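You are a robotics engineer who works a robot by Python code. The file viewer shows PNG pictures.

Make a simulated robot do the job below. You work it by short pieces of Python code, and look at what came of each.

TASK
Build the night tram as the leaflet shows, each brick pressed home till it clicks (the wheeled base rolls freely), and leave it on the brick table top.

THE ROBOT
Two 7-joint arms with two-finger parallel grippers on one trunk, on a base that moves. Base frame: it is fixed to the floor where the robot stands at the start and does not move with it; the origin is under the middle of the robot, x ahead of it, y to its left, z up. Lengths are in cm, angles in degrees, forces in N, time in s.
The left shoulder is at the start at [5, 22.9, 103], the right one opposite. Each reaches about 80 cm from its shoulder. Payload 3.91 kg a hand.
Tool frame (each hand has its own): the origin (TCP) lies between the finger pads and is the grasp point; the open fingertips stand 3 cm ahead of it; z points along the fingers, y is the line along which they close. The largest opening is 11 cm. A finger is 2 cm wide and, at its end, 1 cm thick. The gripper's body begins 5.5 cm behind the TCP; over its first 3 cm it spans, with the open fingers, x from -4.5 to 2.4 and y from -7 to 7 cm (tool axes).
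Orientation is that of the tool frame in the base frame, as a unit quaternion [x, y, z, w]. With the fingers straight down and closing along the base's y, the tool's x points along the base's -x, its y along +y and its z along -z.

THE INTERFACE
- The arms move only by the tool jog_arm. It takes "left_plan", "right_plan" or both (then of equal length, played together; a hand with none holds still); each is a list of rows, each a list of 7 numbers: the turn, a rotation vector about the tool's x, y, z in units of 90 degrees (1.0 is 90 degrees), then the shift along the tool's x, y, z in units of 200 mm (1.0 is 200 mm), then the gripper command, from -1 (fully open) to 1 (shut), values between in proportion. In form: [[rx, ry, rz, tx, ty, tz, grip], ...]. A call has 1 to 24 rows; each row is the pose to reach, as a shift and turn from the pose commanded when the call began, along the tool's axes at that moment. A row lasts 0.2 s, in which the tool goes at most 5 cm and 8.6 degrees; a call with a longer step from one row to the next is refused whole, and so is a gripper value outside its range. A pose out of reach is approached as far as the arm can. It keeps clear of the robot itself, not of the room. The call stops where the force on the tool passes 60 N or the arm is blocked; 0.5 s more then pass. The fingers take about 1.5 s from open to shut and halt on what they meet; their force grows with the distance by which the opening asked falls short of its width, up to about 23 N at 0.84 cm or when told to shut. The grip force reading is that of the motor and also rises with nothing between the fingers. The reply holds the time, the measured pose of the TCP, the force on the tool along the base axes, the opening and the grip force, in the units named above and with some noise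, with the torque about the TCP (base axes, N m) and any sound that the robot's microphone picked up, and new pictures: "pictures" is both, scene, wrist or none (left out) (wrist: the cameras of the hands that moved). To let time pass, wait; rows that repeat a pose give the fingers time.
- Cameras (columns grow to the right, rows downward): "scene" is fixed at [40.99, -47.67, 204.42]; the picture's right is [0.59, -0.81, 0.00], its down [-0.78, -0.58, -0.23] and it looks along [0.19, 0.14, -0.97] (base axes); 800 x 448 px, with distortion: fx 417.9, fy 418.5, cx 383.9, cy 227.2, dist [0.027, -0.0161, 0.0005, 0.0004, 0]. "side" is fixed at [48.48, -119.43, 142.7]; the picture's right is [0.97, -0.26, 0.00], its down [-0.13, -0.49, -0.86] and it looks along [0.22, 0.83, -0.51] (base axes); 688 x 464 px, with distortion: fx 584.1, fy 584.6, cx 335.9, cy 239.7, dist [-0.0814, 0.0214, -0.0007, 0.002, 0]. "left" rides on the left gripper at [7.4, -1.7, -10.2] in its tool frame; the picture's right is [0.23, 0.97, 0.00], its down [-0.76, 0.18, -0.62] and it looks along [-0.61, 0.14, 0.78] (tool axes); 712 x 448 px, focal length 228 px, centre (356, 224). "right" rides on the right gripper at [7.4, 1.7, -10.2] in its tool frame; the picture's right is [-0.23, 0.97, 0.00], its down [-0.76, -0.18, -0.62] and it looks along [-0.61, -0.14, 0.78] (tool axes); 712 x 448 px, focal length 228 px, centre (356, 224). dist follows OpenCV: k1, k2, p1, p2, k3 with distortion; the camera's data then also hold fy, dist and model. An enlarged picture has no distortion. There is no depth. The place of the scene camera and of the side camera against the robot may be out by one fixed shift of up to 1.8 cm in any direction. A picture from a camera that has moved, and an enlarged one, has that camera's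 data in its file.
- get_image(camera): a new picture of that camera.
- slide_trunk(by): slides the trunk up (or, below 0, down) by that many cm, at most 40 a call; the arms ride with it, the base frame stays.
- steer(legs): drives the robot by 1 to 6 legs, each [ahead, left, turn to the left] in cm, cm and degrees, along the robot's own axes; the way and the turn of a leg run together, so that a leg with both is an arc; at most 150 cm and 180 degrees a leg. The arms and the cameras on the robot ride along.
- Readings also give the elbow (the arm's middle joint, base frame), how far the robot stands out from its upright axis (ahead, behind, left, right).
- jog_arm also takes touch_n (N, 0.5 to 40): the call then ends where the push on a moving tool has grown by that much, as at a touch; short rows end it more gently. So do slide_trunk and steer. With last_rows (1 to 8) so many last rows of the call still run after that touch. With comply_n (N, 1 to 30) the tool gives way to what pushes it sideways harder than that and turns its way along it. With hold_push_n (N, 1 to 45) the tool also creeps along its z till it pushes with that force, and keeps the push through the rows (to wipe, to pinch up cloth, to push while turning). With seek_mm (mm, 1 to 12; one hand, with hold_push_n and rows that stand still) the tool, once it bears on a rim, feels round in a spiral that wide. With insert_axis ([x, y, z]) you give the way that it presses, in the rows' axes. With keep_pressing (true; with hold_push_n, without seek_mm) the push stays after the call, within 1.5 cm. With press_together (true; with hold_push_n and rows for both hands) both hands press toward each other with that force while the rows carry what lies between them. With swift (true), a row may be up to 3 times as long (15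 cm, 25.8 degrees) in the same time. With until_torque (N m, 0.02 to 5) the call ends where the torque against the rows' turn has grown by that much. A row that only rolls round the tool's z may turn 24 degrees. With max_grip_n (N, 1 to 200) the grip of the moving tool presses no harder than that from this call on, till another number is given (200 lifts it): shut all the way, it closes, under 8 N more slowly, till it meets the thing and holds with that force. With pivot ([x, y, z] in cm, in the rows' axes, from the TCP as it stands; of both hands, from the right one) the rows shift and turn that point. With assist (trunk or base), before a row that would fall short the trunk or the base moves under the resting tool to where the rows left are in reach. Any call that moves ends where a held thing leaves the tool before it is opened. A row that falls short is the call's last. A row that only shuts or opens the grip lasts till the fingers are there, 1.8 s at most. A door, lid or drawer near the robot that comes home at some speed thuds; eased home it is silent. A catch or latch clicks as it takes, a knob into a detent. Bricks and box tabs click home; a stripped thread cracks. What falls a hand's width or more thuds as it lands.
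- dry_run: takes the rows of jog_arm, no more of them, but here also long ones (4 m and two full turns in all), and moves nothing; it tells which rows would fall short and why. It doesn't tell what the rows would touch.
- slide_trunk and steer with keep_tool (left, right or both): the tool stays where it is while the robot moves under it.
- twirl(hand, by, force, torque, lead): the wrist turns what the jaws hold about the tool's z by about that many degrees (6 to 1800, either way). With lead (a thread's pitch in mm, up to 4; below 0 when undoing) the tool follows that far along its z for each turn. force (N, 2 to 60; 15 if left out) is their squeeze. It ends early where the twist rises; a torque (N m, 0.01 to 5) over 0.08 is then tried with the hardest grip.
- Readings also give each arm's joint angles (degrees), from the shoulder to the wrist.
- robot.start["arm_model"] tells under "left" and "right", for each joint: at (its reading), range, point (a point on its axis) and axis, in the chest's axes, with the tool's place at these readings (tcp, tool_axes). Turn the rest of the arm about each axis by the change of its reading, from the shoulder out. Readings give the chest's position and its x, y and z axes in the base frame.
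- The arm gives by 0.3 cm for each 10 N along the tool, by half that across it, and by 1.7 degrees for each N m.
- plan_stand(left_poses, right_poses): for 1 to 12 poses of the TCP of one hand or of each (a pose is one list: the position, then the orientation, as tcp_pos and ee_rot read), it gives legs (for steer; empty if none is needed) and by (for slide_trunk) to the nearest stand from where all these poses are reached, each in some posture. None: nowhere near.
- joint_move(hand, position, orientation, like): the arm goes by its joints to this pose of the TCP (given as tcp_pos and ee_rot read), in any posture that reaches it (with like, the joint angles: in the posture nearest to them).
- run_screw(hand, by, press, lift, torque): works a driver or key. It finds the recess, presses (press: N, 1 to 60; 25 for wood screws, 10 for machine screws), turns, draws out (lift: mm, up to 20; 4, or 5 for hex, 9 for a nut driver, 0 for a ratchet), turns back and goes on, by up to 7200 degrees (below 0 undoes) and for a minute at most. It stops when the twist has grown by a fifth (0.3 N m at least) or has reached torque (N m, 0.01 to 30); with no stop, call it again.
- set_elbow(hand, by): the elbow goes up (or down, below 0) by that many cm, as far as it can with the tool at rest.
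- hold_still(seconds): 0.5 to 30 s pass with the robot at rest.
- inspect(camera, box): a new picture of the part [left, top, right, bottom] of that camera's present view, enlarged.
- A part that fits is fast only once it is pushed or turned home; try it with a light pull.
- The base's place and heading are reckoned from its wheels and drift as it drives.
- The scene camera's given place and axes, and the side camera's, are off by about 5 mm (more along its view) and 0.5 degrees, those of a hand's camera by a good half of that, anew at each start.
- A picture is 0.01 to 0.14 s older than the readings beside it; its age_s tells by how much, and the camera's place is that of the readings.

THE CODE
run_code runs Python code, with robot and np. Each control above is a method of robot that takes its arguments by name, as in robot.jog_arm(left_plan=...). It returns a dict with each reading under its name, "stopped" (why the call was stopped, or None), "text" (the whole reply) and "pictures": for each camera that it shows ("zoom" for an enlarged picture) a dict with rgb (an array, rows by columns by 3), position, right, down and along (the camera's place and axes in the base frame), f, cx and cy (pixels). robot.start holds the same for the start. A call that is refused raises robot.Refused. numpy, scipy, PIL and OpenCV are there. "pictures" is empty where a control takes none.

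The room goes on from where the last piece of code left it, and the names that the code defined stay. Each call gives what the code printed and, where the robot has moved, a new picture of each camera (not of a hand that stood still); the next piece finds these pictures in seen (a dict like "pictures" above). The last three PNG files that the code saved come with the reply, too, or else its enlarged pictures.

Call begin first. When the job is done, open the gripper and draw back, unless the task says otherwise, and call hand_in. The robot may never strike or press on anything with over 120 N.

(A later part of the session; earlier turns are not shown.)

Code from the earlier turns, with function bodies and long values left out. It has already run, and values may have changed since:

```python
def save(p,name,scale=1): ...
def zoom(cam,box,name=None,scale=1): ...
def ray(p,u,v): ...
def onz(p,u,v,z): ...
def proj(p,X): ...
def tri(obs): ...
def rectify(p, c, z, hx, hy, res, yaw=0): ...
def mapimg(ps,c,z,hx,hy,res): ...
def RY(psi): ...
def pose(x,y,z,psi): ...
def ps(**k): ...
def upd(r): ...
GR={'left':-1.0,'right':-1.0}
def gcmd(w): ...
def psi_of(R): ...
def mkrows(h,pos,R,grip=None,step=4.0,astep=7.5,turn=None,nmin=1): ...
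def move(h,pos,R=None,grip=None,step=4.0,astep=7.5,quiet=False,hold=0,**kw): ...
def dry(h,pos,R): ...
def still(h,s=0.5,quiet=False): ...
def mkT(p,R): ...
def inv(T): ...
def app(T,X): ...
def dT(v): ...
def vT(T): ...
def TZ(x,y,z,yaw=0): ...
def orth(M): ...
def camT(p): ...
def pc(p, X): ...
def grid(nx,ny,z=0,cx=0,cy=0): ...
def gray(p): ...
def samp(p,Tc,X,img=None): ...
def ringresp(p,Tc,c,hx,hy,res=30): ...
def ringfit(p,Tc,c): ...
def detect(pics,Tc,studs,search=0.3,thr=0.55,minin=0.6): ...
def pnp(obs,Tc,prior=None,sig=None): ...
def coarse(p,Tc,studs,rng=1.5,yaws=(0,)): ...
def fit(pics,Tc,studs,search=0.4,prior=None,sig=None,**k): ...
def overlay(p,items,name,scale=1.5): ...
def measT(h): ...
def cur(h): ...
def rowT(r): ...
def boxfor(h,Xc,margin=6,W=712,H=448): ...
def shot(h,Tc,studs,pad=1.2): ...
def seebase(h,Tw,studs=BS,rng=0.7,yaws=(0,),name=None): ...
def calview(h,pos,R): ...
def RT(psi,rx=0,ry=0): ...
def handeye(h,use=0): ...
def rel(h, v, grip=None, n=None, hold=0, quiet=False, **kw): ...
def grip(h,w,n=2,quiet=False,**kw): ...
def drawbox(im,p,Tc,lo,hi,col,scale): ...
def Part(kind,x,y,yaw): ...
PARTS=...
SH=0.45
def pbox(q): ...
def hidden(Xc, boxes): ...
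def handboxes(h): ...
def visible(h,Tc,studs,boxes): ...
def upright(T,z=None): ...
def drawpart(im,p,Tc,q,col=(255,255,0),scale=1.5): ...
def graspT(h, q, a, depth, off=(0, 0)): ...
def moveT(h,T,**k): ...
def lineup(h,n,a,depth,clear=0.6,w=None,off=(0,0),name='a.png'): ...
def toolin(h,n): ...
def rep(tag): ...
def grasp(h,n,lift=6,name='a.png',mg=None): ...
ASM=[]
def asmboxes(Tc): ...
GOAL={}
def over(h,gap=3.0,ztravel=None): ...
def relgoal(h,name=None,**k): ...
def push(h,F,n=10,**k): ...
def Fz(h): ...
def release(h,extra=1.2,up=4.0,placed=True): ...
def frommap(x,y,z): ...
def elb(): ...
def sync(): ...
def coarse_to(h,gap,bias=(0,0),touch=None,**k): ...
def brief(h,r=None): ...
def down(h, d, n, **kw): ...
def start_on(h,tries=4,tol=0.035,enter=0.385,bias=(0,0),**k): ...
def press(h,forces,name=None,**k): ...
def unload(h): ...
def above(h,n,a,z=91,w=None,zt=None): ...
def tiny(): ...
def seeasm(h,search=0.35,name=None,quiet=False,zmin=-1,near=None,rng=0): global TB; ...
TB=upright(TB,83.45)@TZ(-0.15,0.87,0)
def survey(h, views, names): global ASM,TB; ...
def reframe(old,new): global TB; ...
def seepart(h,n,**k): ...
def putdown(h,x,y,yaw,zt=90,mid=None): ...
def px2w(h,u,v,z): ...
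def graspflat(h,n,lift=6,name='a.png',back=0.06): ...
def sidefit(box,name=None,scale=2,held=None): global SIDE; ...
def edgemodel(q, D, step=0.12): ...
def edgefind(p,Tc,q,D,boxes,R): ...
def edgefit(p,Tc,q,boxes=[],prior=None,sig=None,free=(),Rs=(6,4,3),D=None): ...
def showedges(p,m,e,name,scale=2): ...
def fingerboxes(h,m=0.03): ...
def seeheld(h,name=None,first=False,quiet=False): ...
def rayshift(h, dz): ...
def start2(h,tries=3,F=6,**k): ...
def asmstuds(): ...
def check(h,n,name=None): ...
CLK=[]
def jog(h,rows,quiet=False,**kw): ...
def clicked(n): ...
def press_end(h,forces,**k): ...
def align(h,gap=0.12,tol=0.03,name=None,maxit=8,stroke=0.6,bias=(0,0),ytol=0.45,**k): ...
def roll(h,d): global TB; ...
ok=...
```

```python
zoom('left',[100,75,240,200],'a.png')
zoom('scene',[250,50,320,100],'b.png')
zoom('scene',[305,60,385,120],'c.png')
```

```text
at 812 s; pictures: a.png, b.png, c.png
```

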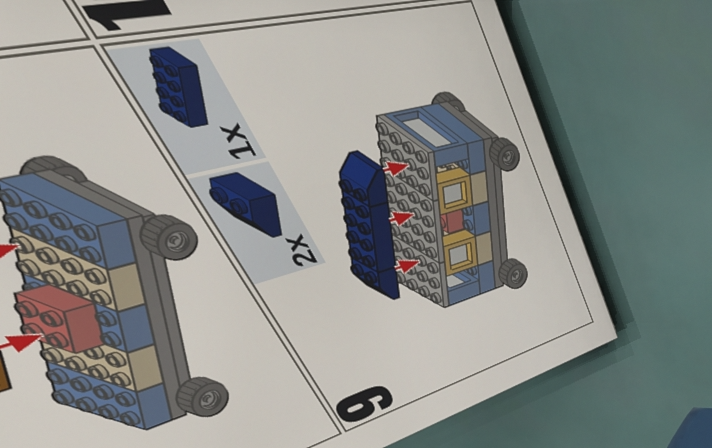

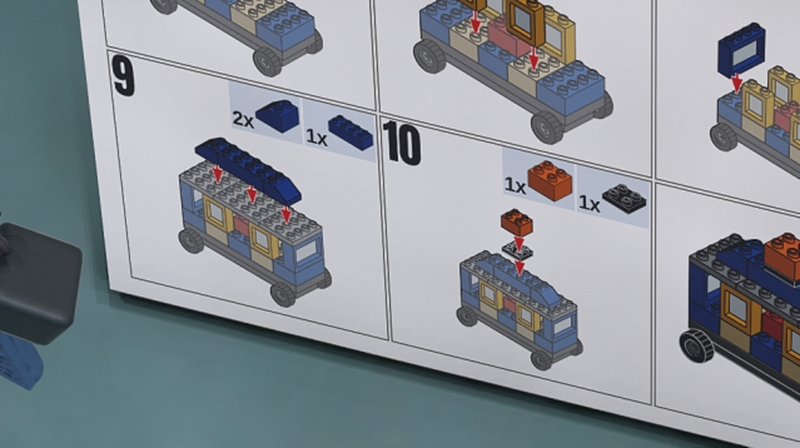

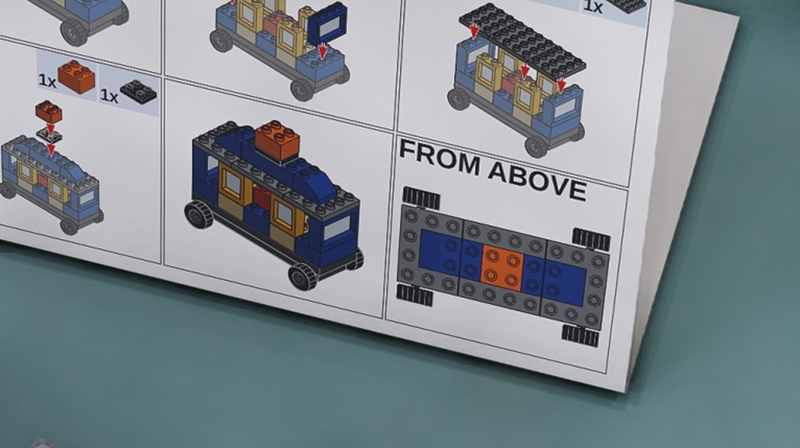

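```python
print(SH, GR, [(n,vT(T)) for n,T in ASM])
```

```text
0.45 {'left': -0.38181818181818183, 'right': -0.38181818181818183} [('blueA', array([-0.001, -0.013,  1.927,  0.442, -0.058,  0.032])), ('tanA', array([-0.001,  3.2  ,  1.919,  0.143, -0.045,  0.007])), ('tanB', array([ 0.002, -3.187,  1.923, -0.136,  0.015, -0.061])), ('blueB', array([-0.002,  6.399,  1.914,  0.001,  0.027,  0.024])), ('blueC', array([ 0.002, -6.4  ,  1.918, -0.05 ,  0.062, -0.075])), ('red', array([-0.006, -0.024,  3.854,  0.379, -0.486, 89.994])), ('yC', array([ 2.352, -3.191,  5.772,  0.002, -0.002, 90.019])), ('yD', array([ 2.392,  3.188,  5.755,  0.188, -0.187, 89.938])), ('yA', array([ -2.414,  -3.168,   5.77 ,  -0.046,  -0.046, -89.676])), ('yB', array([ -2.389,   3.192,   5.761,   0.094,   0.094, -90.089])), ('wL', array([-0.007,  7.191,  5.757, -0.   , -0.031,  0.043])), ('wR', array([-0.003, -7.224,  5.78 , -0.   , -0.127,  0.108])), ('g34R', array([ 0. , -5.6,  6.4,  0. ,  0. ,  0. ])), ('g44', array([0. , 0. , 6.4, 0. , 0. , 0. ])), ('g34L', array([0. , 5.6, 6.4, 0. , 0. , 0. ]))]
at 812 s; pictures: none, as the robot has not moved
```

```python
h='right';n='blueD'
above(h,n,0,z=91,zt=97,w=4.8)
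lineup(h,n,0,1.2,clear=0.9,w=4.8,name='a.png')
```

```text
right p=[ 70.78 -30.54  91.  ] psi=-128.8 F=[-1.1, 0.5, 0.3] T=[0.01, 0.04, -0.01] w=4.8 ff=0.2 q=[63, 66, -88, 112, -110, 74, -2]
blueD n 8 / 8 e 0.0015 world [  70.131  -30.582   82.227    0.012    0.07  -129.75 ]
  err [ 0.175  0.211 -0.16  -0.024  0.052 -0.045]
  err [-0.096 -0.063  0.02  -0.024  0.052 -0.042]
  err [ 0.134 -0.003  0.013  0.011 -0.09  -0.02 ]
right p=[ 70.38 -30.52  86.3 ] psi=-129.4 F=[-0.4, 0.2, 0.8] T=[0.02, 0.0, 0.03] w=4.8 ff=0.1 q=[58, 63, -90, 107, -114, 67, -2]
at 817 s; pictures: scene, right, side, a.png
```

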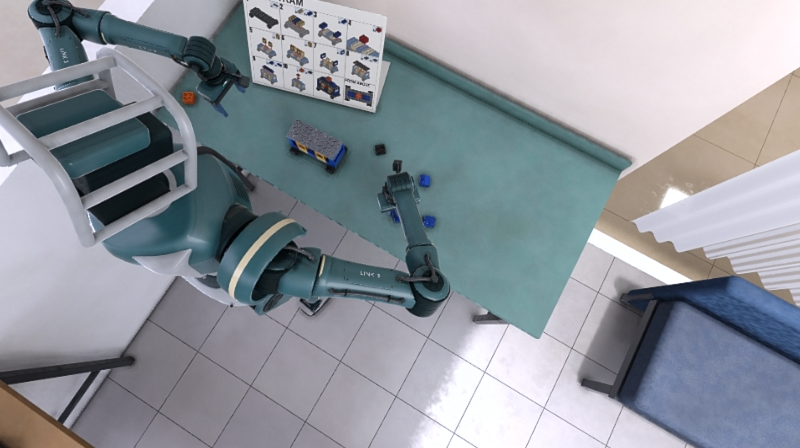

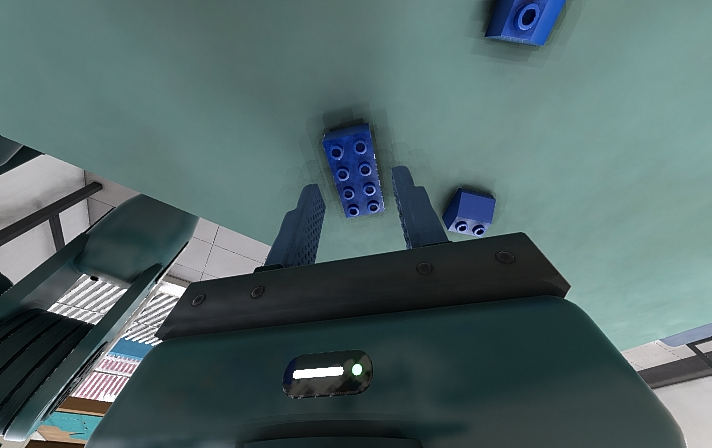

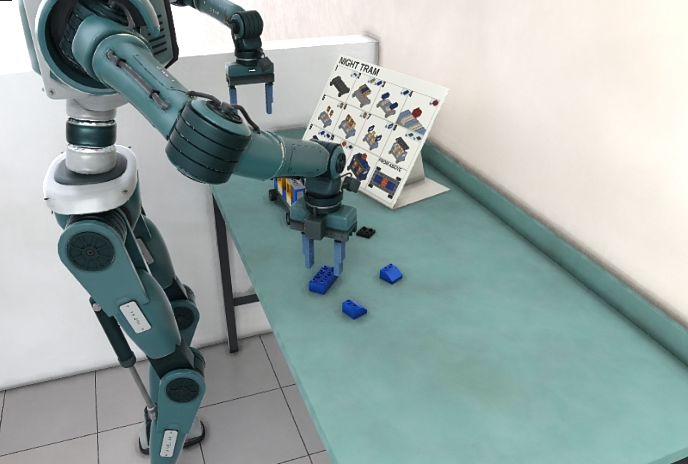

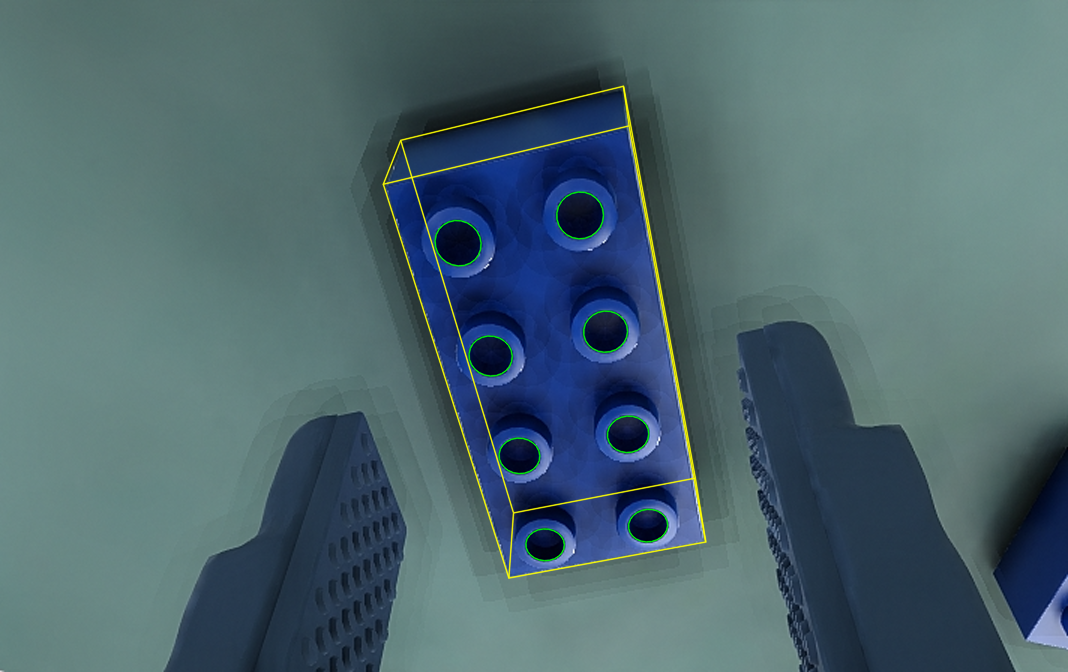

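```python
q=PARTS[n];q['G']=graspT(h,q,0,1.1,(0,0));q['depth']=1.1
grasp(h,n,lift=6,name='b.png')
GOAL[n]=TZ(0,0,8.32,-90)
over(h,2.0,ztravel=98)
seeheld(h); seeasm(h,search=0.55,zmin=5,name='a.png')
```

```text
right p=[ 70.32 -30.47  83.83] psi=-129.4 F=[1.3, 0.4, 0.1] T=[0.02, -0.01, -0.03] w=4.8 ff=0.1 q=[56, 61, -91, 104, -115, 65, -2]
  before closing [ 0.053  0.074 -0.074  0.056  0.068  0.021]
right p=[ 70.31 -30.46  83.83] psi=-129.4 F=[1.2, 0.0, -0.3] T=[-0.01, -0.02, -0.02] w=3.07 ff=22.9 q=[56, 61, -91, 104, -115, 65, -2]
right p=[ 70.31 -30.46  83.83] psi=-129.4 F=[0.4, 0.2, -0.3] T=[-0.01, -0.01, -0.01] w=3.07 ff=22.8 q=[56, 61, -91, 104, -115, 65, -2]
right p=[ 70.25 -30.38  89.84] psi=-129.4 F=[0.2, -0.2, 0.8] T=[0.01, 0.01, 0.0] w=3.07 ff=23.4 q=[64, 66, -90, 112, -110, 72, -1]
held blueD 8 e 0.0036 dev from plan (part frame) [ 0.058 -0.018 -0.075  0.164 -0.121 -0.026]
right p=[72.14  1.18 95.97] psi=-82.7 F=[-0.3, 0.1, 0.2] T=[0.01, -0.02, 0.02] w=3.07 ff=23.1 q=[74, 13, -91, 96, -106, 87, -14]
held blueD 8 e 0.0034 dev from plan (part frame) [ 0.044 -0.019 -0.06   0.201 -0.047 -0.07 ]
asm 17 / 17 e 0.0064 0.0111 world [72.09   1.076 83.52   0.032  0.122  7.35 ] moved [-0.1    0.006 -0.041 -0.052]
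at 826 s; pictures: scene, right, side, b.png, a.png
```

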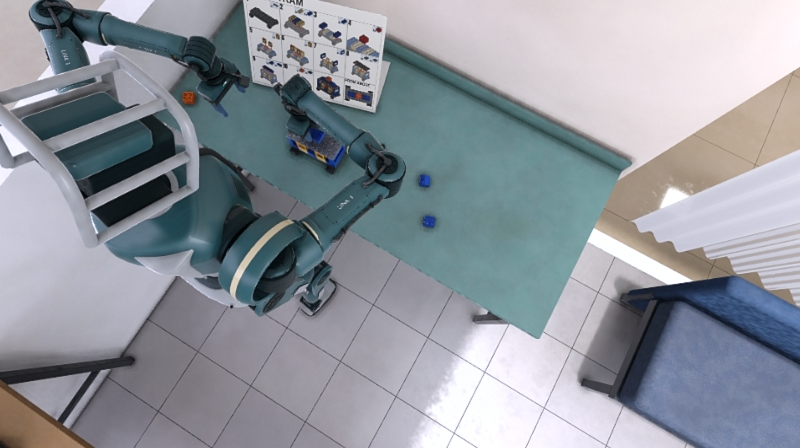

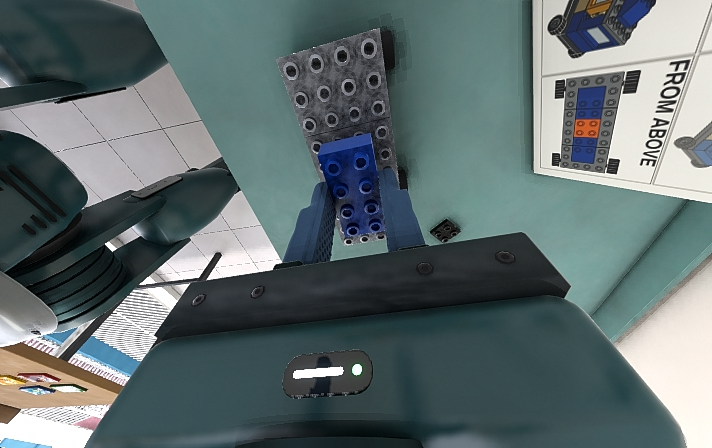

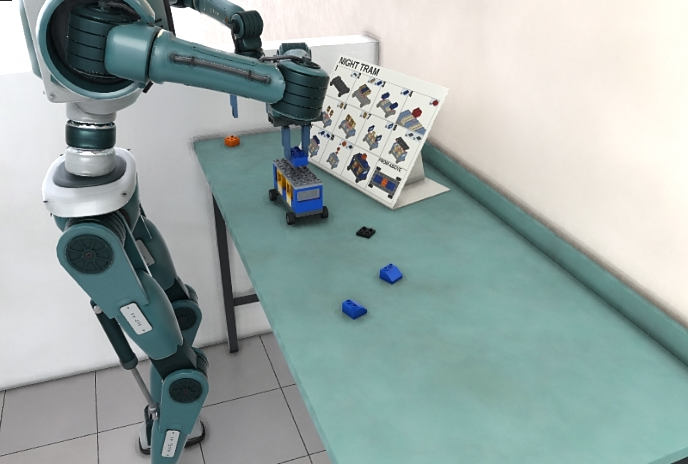

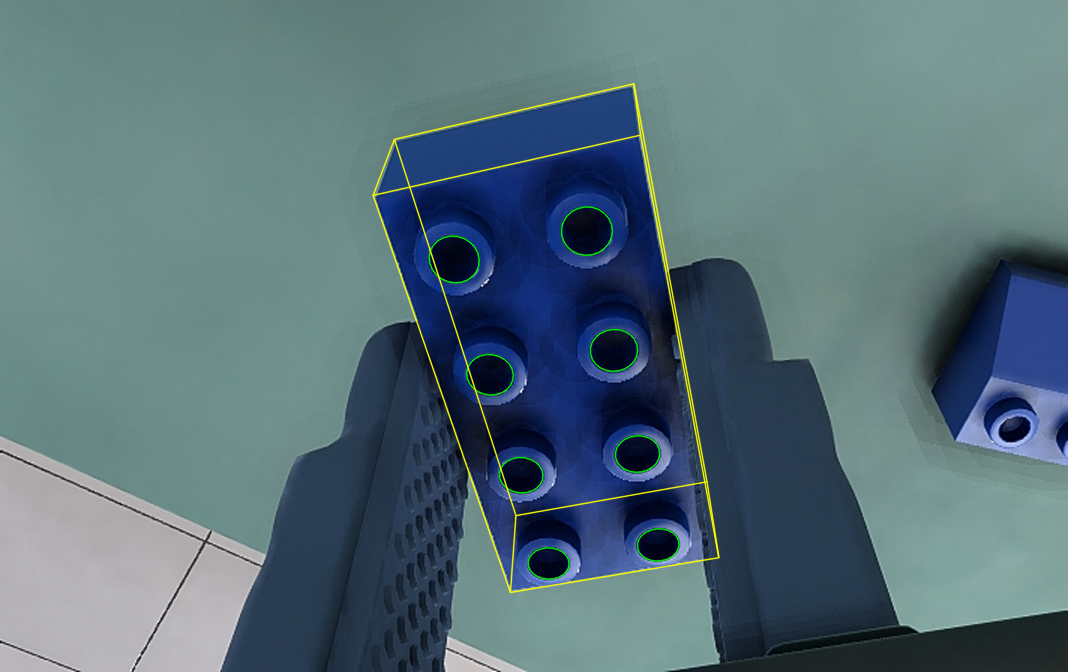

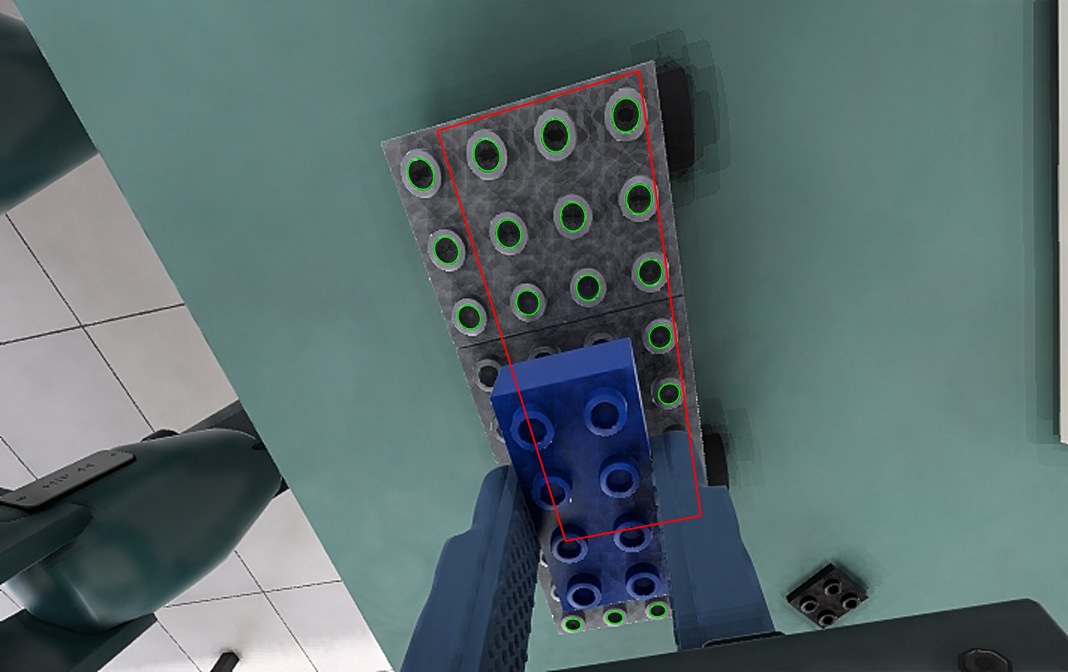

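```python
coarse_to(h,0.5,touch=3,zmin=5); seeheld(h); relgoal(h,'a.png',zmin=5)
ok=start_on(h,enter=0.39,tries=2,tol=0.03,zmin=5); print('entered',ok)
if ok:
    ok=press_end(h,[22,27,31],zmin=5); print(ok)
relgoal(h,'a.png',zmin=5);print(CLK[-2:])
```

```text
held blueD 8 e 0.0032 dev from plan (part frame) [ 0.045 -0.019 -0.061  0.167 -0.063 -0.066]
  above seat [0.058 0.096 0.975 0.136 0.071 0.011] slip [ 0.044 -0.019 -0.06   0.165 -0.051 -0.066] base [72.004  1.121 83.494 -0.055  0.123  7.307]
  bottom xy [0.057 0.102] gap 0.519 ang [0.09 0.04 0.01]
  bottom xy [ 0.039 -0.038] gap 0.069 ang [ 0.08  0.03 -0.01]
  bottom xy [-0.004  0.042] gap 0.131 ang [ 0.13  0.05 -0.03]
  bottom xy [-0.019  0.005] gap 0.086 ang [ 0.08  0.04 -0.03]
right p=[72.13  1.26 93.92] psi=-82.7 F=[0.2, -0.6, 0.9] T=[-0.04, 0.03, 0.01] w=3.07 ff=23.1 q=[72, 13, -92, 95, -108, 85, -14] | stopped in row 8 (right hand): touch
  above seat [-0.089 -0.034  0.449  0.266 -0.012  0.003] slip [ 0.044 -0.019 -0.061  0.164 -0.065 -0.069] base [72.147  1.12  83.541 -0.059  0.099  7.222]
  bottom xy [-0.035 -0.016] gap 0.205 ang [ 0.22  0.07 -0.04]
  bottom xy [-0.053 -0.002] gap 0.174 ang [-0.23 -0.16 -0.02]
  bottom xy [-0.012 -0.061] gap 0.098 ang [-0.23 -0.18 -0.03]
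  bottom xy [-0.018  0.032] gap 0.113 ang [-0.29 -0.23 -0.02]
right p=[72.23  1.13 93.82] psi=-82.8 F=[-0.2, -0.5, -0.1] T=[-0.01, -0.01, 0.0] w=3.07 ff=22.8 q=[72, 13, -92, 94, -107, 86, -14] | stopped in row 9 (right hand): touch
  above seat [ 0.01   0.008  0.342 -0.026 -0.188 -0.043] slip [ 0.044 -0.019 -0.061  0.16  -0.067 -0.063] base [72.19   1.096 83.546  0.051  0.066  7.198]
entered True
right p=[72.1   1.28 93.57] psi=-82.6 F=[-1.0, 0.3, 21.6] T=[-0.09, 0.06, -0.08] w=3.07 ff=22.8 q=[72, 12, -92, 94, -108, 85, -14]
  above seat [ 0.014 -0.     0.253  0.311 -0.036  0.012] slip [ 0.046 -0.021 -0.064  0.183 -0.107 -0.059] base [72.066  1.233 83.384 -0.08   0.123  7.31 ]
right p=[72.06  1.37 93.32] psi=-82.8 F=[-1.0, -0.3, 26.7] T=[-0.03, 0.05, -0.01] w=3.07 ff=22.7 q=[72, 12, -92, 94, -108, 85, -15] | heard: click
  above seat [-0.002  0.009 -0.001  0.205 -0.491  0.08 ] slip [ 0.037 -0.016 -0.038  0.004 -0.672 -0.039] base [72.039  1.357 83.413  0.132  0.028  7.098]
CLICK at 27
True
  above seat [-0.003  0.007  0.003  0.183 -0.481  0.047] slip [ 0.033 -0.016 -0.032 -0.023 -0.691 -0.054] base [72.04   1.355 83.414  0.102  0.03   7.116]
[(802.4, 'g34L', ['heard: click']), (848.4, 'blueD', ['heard: click'])]
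at 848 s; pictures: scene, right, side, a.png
```

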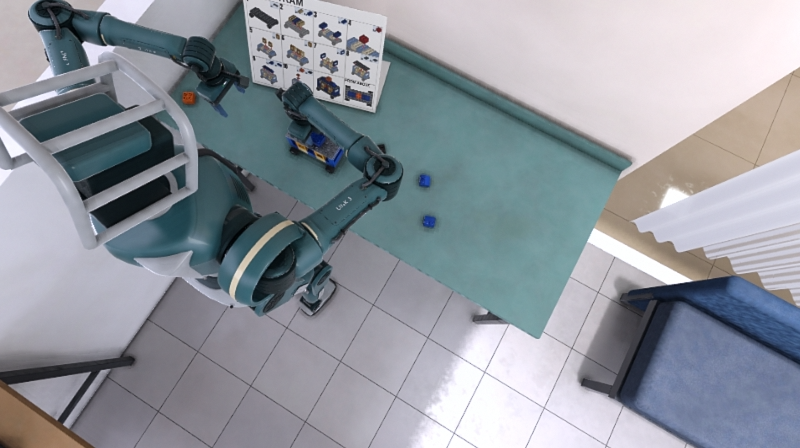

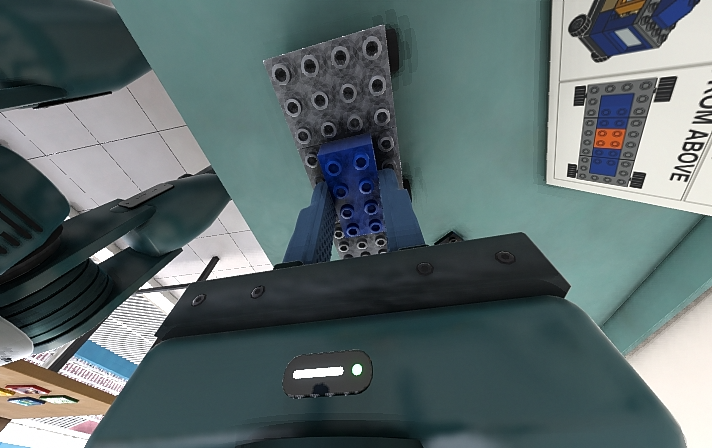

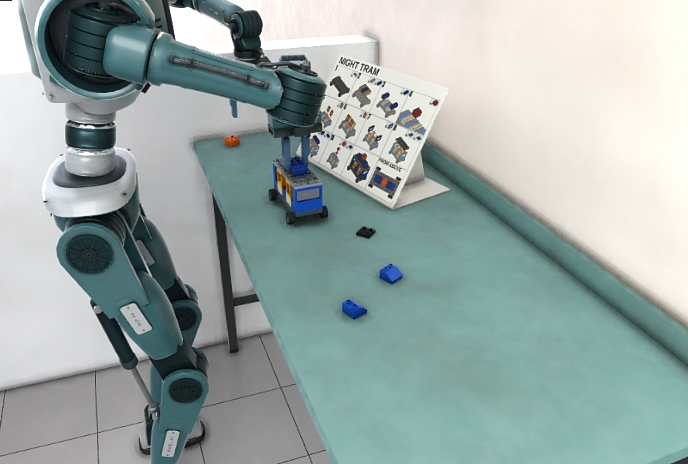

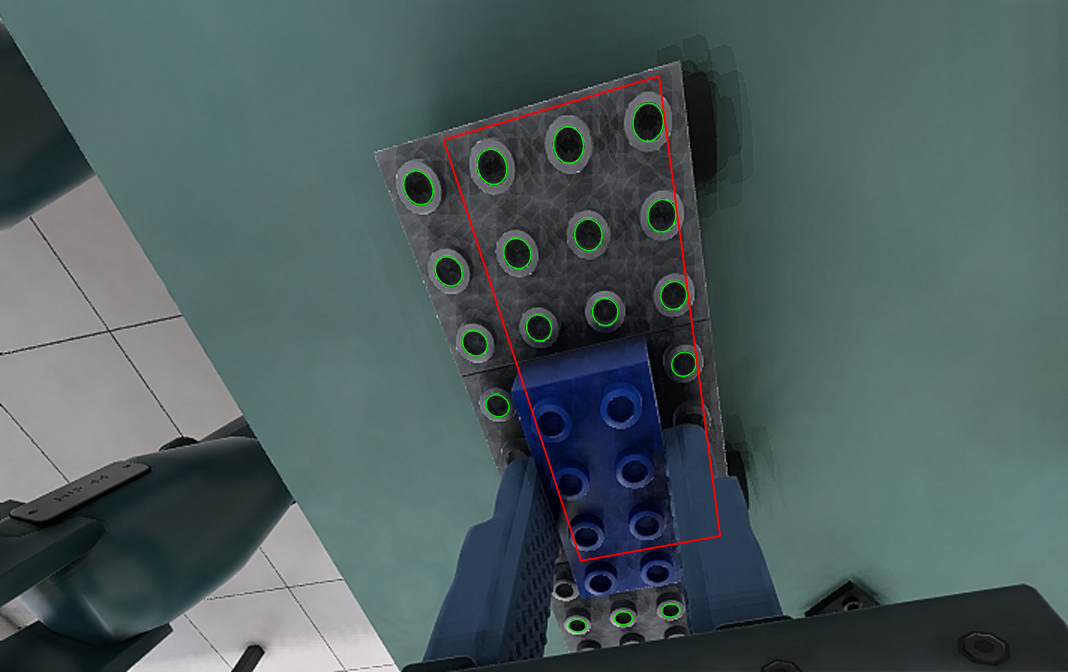

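```python
release(h,extra=1.2,up=4); check(h,n,'b.png')
n='slB'
move(h,[73,-12,99],-100,quiet=True,step=3,astep=6)
above(h,n,-90,z=91,zt=99,w=4.8)
lineup(h,n,-90,1.15,clear=0.9,w=4.8,name='a.png')
```

```text
unloaded F [1.8, -0.7, 1.7]
right p=[72.11  1.12 97.31] psi=-82.8 F=[0.1, -1.0, -1.0] T=[-0.03, 0.0, 0.0] w=4.43 ff=0.1 q=[76, 13, -90, 97, -104, 89, -13]
asm 34 / 34 e 0.007 0.0169 world [72.201  1.211 83.526  0.163 -0.136  7.048] moved [ 0.142 -0.163  0.111 -0.068]
  seat of blueD [-0.005  0.005  0.024  0.089 -0.243 -0.006] 8
right p=[ 73.9  -40.56  91.07] psi=-155.2 F=[-0.1, -0.4, 1.0] T=[0.01, 0.02, -0.01] w=4.78 ff=0.0 q=[64, 71, -86, 98, -101, 71, 3]
slB n 2 / 2 e 0.001 world [ 73.243 -40.309  82.219  -0.001  -0.003 -66.516]
  err [-0.005  0.153 -0.028 -0.006  0.028  0.092]
  err [-0.038 -0.045  0.038 -0.006  0.028  0.133]
right p=[ 73.51 -40.43  86.19] psi=-156.2 F=[0.5, -0.5, 0.4] T=[0.03, -0.03, -0.02] w=4.78 ff=0.1 q=[59, 68, -88, 94, -104, 65, 5]
at 860 s; pictures: scene, right, side, b.png, a.png
```

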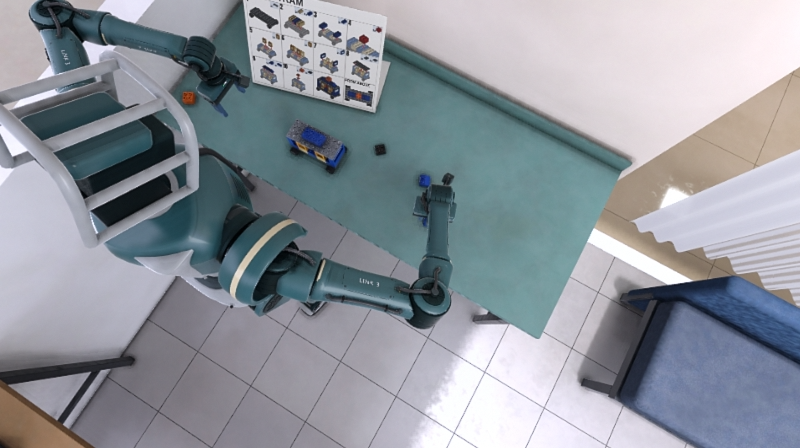

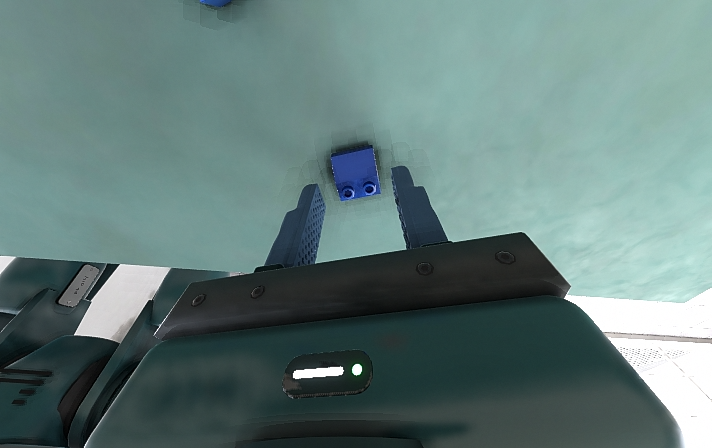

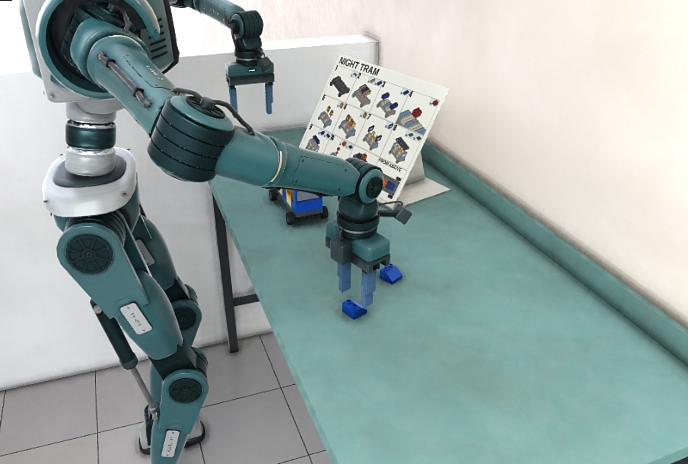

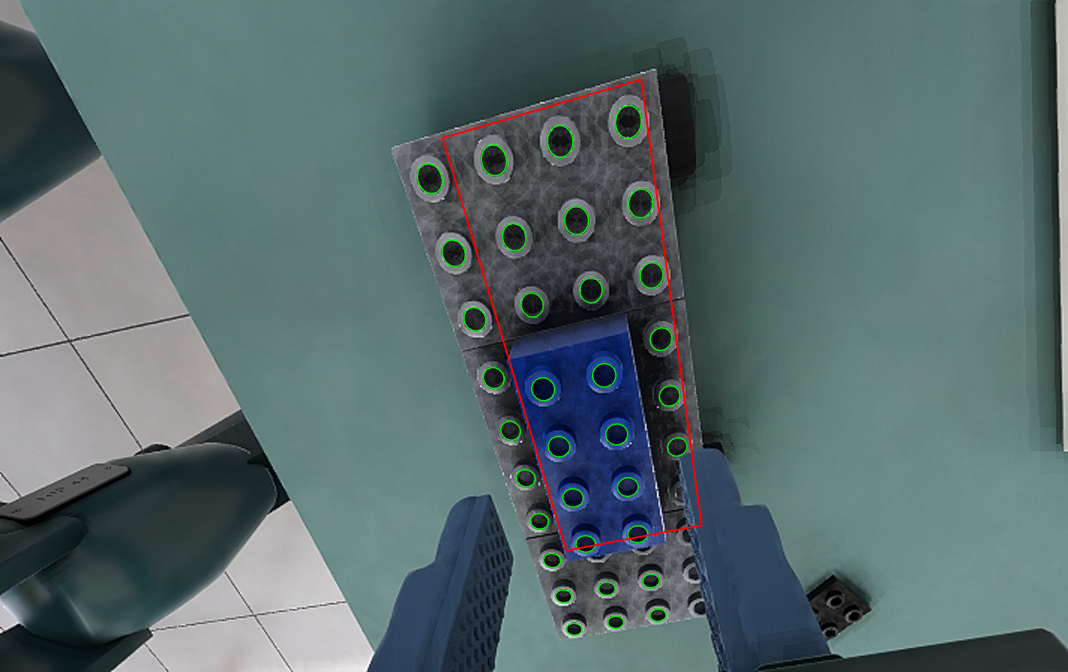

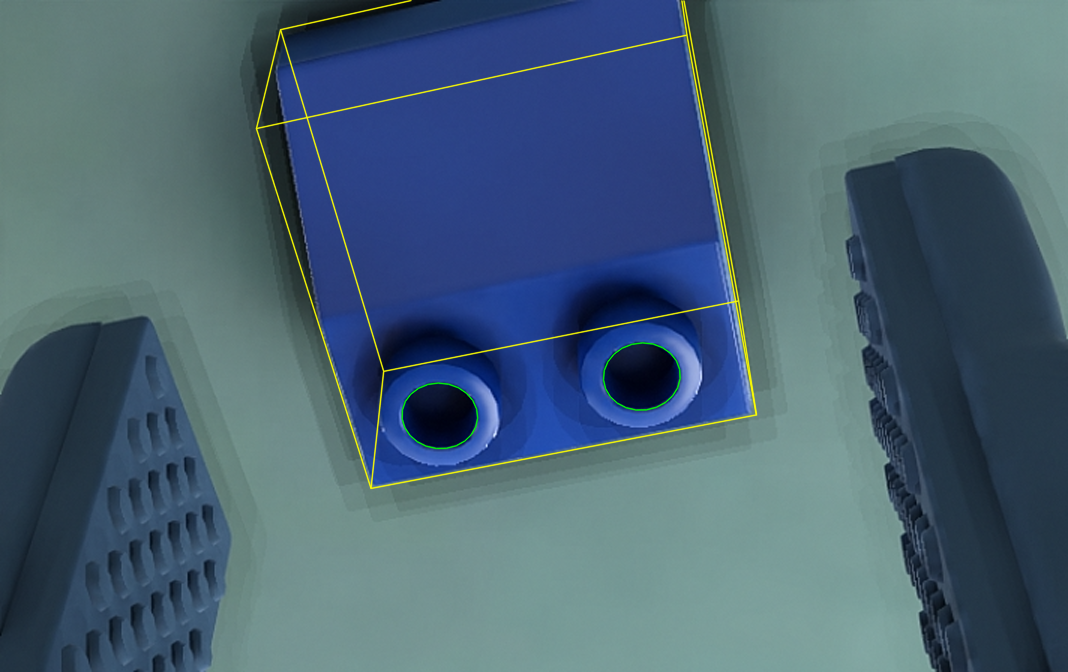

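```python
grasp(h,n,lift=6,name='b.png')
GOAL[n]=TZ(0,4.8,8.32,0)
over(h,3.2,ztravel=99)
seeheld(h,'c.png'); seeasm(h,search=0.55,zmin=5,name='a.png')
```

```text
right p=[ 73.28 -40.58  83.68] psi=-156.2 F=[0.7, -0.5, -0.5] T=[-0.01, -0.02, 0.01] w=4.78 ff=0.0 q=[57, 66, -88, 91, -105, 62, 4]
  before closing [-0.019  0.084 -0.008  0.058 -0.016 -0.13 ]
right p=[ 73.27 -40.57  83.68] psi=-156.5 F=[0.4, -0.4, -0.3] T=[0.0, -0.02, 0.01] w=3.07 ff=23.3 q=[57, 66, -88, 91, -105, 62, 4]
right p=[ 73.28 -40.57  83.68] psi=-156.5 F=[-1.0, 0.3, 0.0] T=[0.01, 0.0, 0.03] w=3.07 ff=23.4 q=[57, 66, -88, 91, -105, 62, 4]
right p=[ 73.34 -40.44  89.85] psi=-156.5 F=[-1.3, -0.1, -0.6] T=[-0.02, -0.05, 0.02] w=3.07 ff=22.9 q=[62, 71, -85, 98, -103, 70, 5]
held slB 177 med px 0.25 dev from plan (part frame) [-0.019  0.041 -0.058  0.716  0.224  0.081]
right p=[71.56  6.04 96.98] psi=-82.9 F=[0.3, 0.7, -0.2] T=[0.01, 0.0, -0.01] w=3.07 ff=22.9 q=[76, 4, -91, 90, -105, 89, -11]
held slB 171 med px 0.33 dev from plan (part frame) [-0.015  0.087 -0.004  0.122 -0.169  0.221]
asm 14 / 14 e 0.0036 0.0065 world [72.069  1.093 83.484  0.155  0.182  7.021] moved [-0.146 -0.101 -0.042 -0.027]
at 870 s; pictures: scene, right, side, b.png, c.png, a.png
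```

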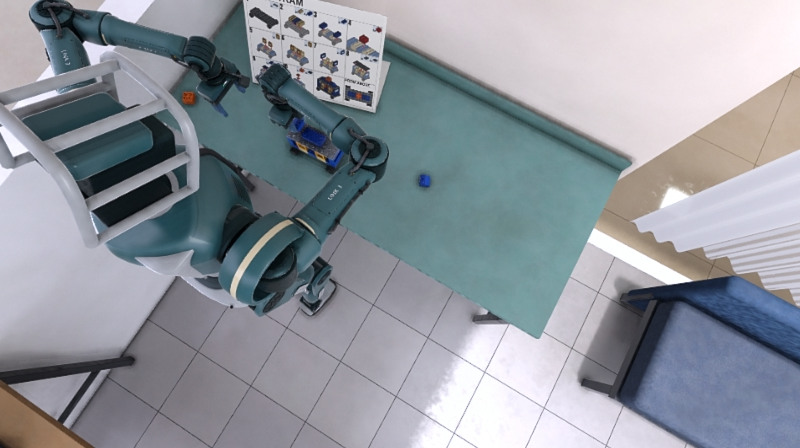

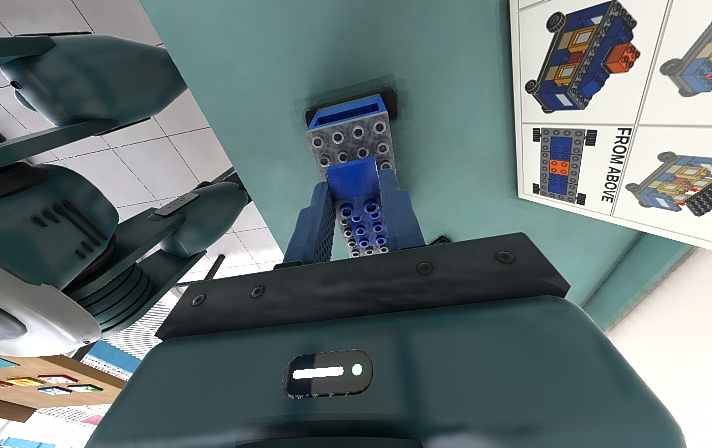

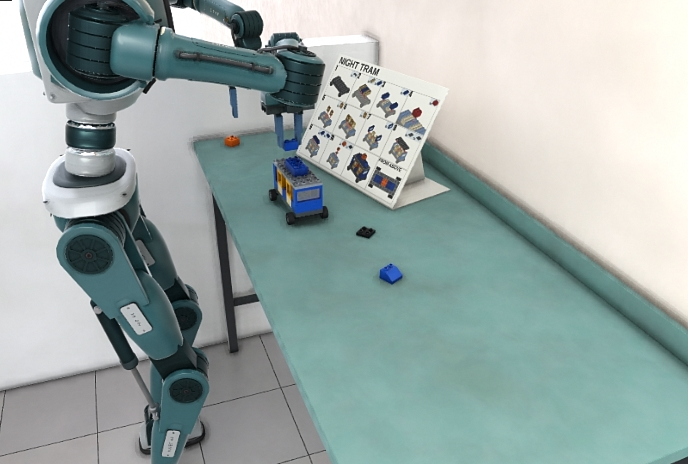

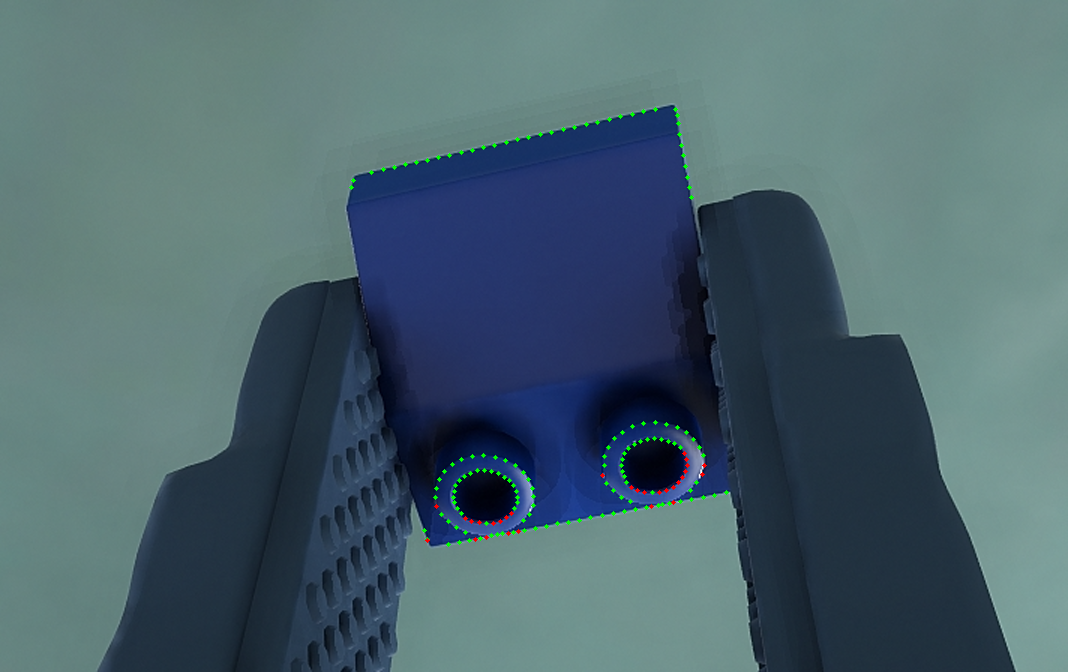

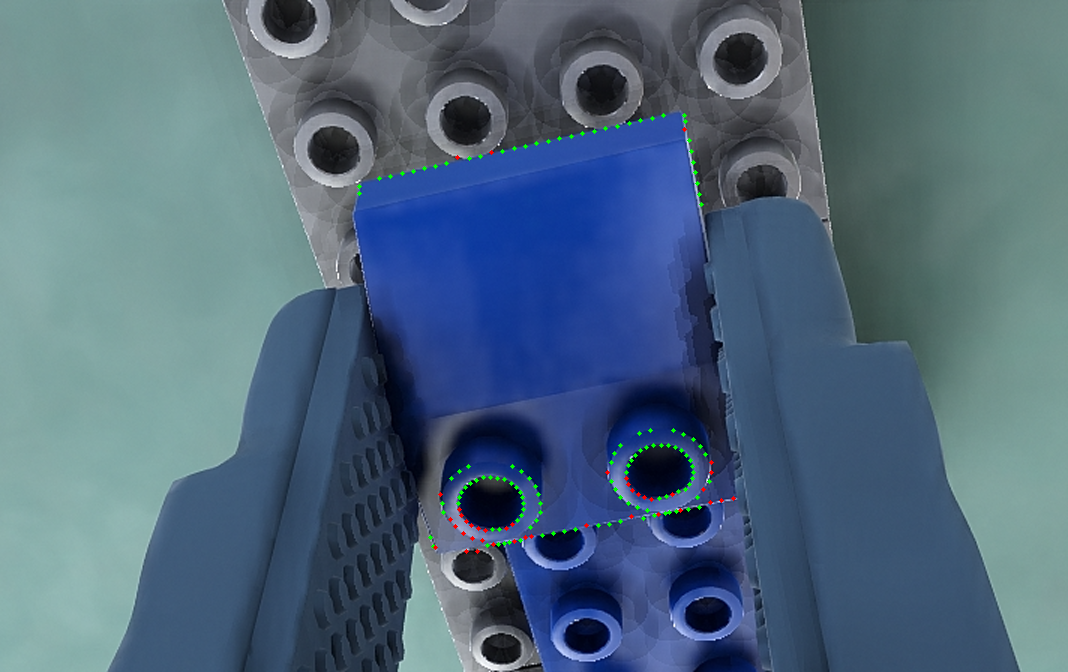

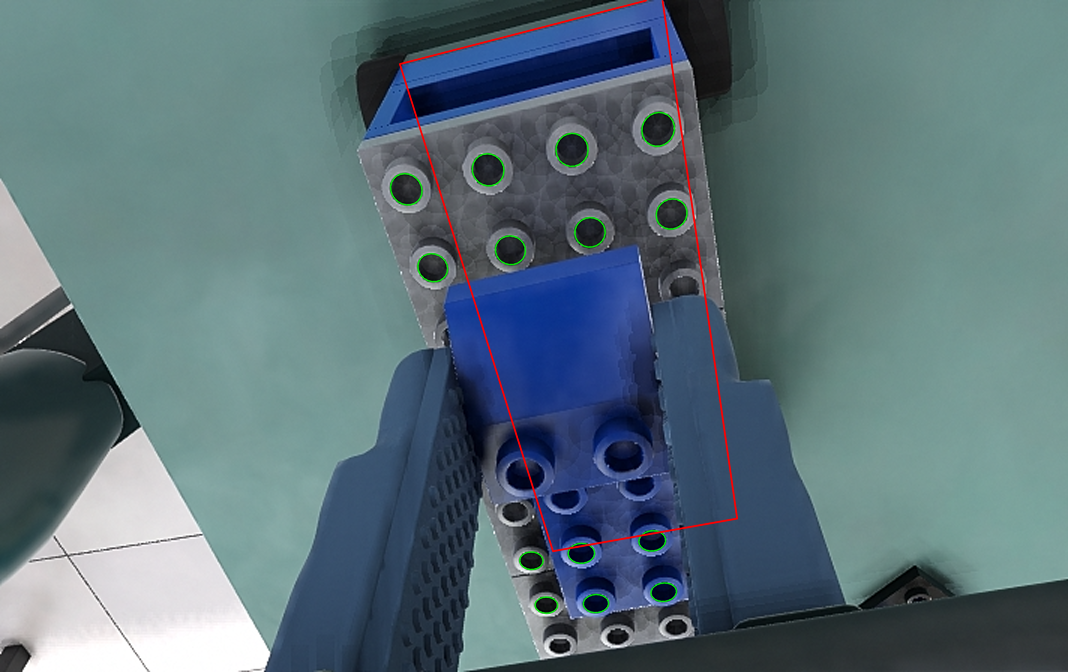

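```python
coarse_to(h,2.0,(0,0.25),touch=3,zmin=5); relgoal(h,zmin=5)
r=coarse_to(h,0.5,(0,0.2),touch=3,zmin=5); print(r['stopped']); seeheld(h,'b.png'); relgoal(h,'a.png',zmin=5)
ok=start_on(h,enter=0.385,tries=1,tol=0.03,zmin=5); print('entered',ok)
relgoal(h,'a.png',zmin=5)
```

```text
above seat [0.006 0.265 2.373 0.265 0.023 0.015] slip [-0.014  0.088  0.001  0.148 -0.188  0.227] base [72.07   1.032 83.557 -0.076  0.125  7.044]
None
held slB 167 med px 0.28 dev from plan (part frame) [-0.014  0.087 -0.002  0.167 -0.185  0.171]
  above seat [ 0.005  0.106  0.912 -0.079 -0.128 -0.137] slip [-0.014  0.087 -0.002  0.174 -0.186  0.17 ] base [72.049  1.116 83.556 -0.02   0.182  7.123]
  bottom xy [0.008 0.101] gap 0.455 ang [-0.13 -0.1  -0.13]
  bottom xy [-0.028 -0.043] gap 0.201 ang [-0.09 -0.07 -0.11]
  bottom xy [-0.009  0.101] gap 0.137 ang [-0.12 -0.13 -0.1 ]
  bottom xy [ 0.014 -0.   ] gap 0.135 ang [-0.09 -0.12 -0.1 ]
right p=[71.53  5.85 93.54] psi=-83.1 F=[-0.5, 0.3, -0.6] T=[0.02, -0.02, 0.04] w=3.07 ff=22.5 q=[73, 4, -93, 88, -107, 85, -12] | stopped in row 10 (right hand): touch
  above seat [ 0.006 -0.023  0.295 -0.016 -0.174 -0.141] slip [-0.015  0.081 -0.011  0.236 -0.175  0.106] base [72.077  1.181 83.412  0.009  0.095  7.142]
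entered True
  above seat [ 0.007 -0.021  0.297 -0.015 -0.168 -0.106] slip [-0.016  0.081 -0.011  0.237 -0.203  0.144] base [72.081  1.18  83.411  0.01   0.062  7.145]
at 881 s; pictures: scene, right, side, b.png, a.png
```

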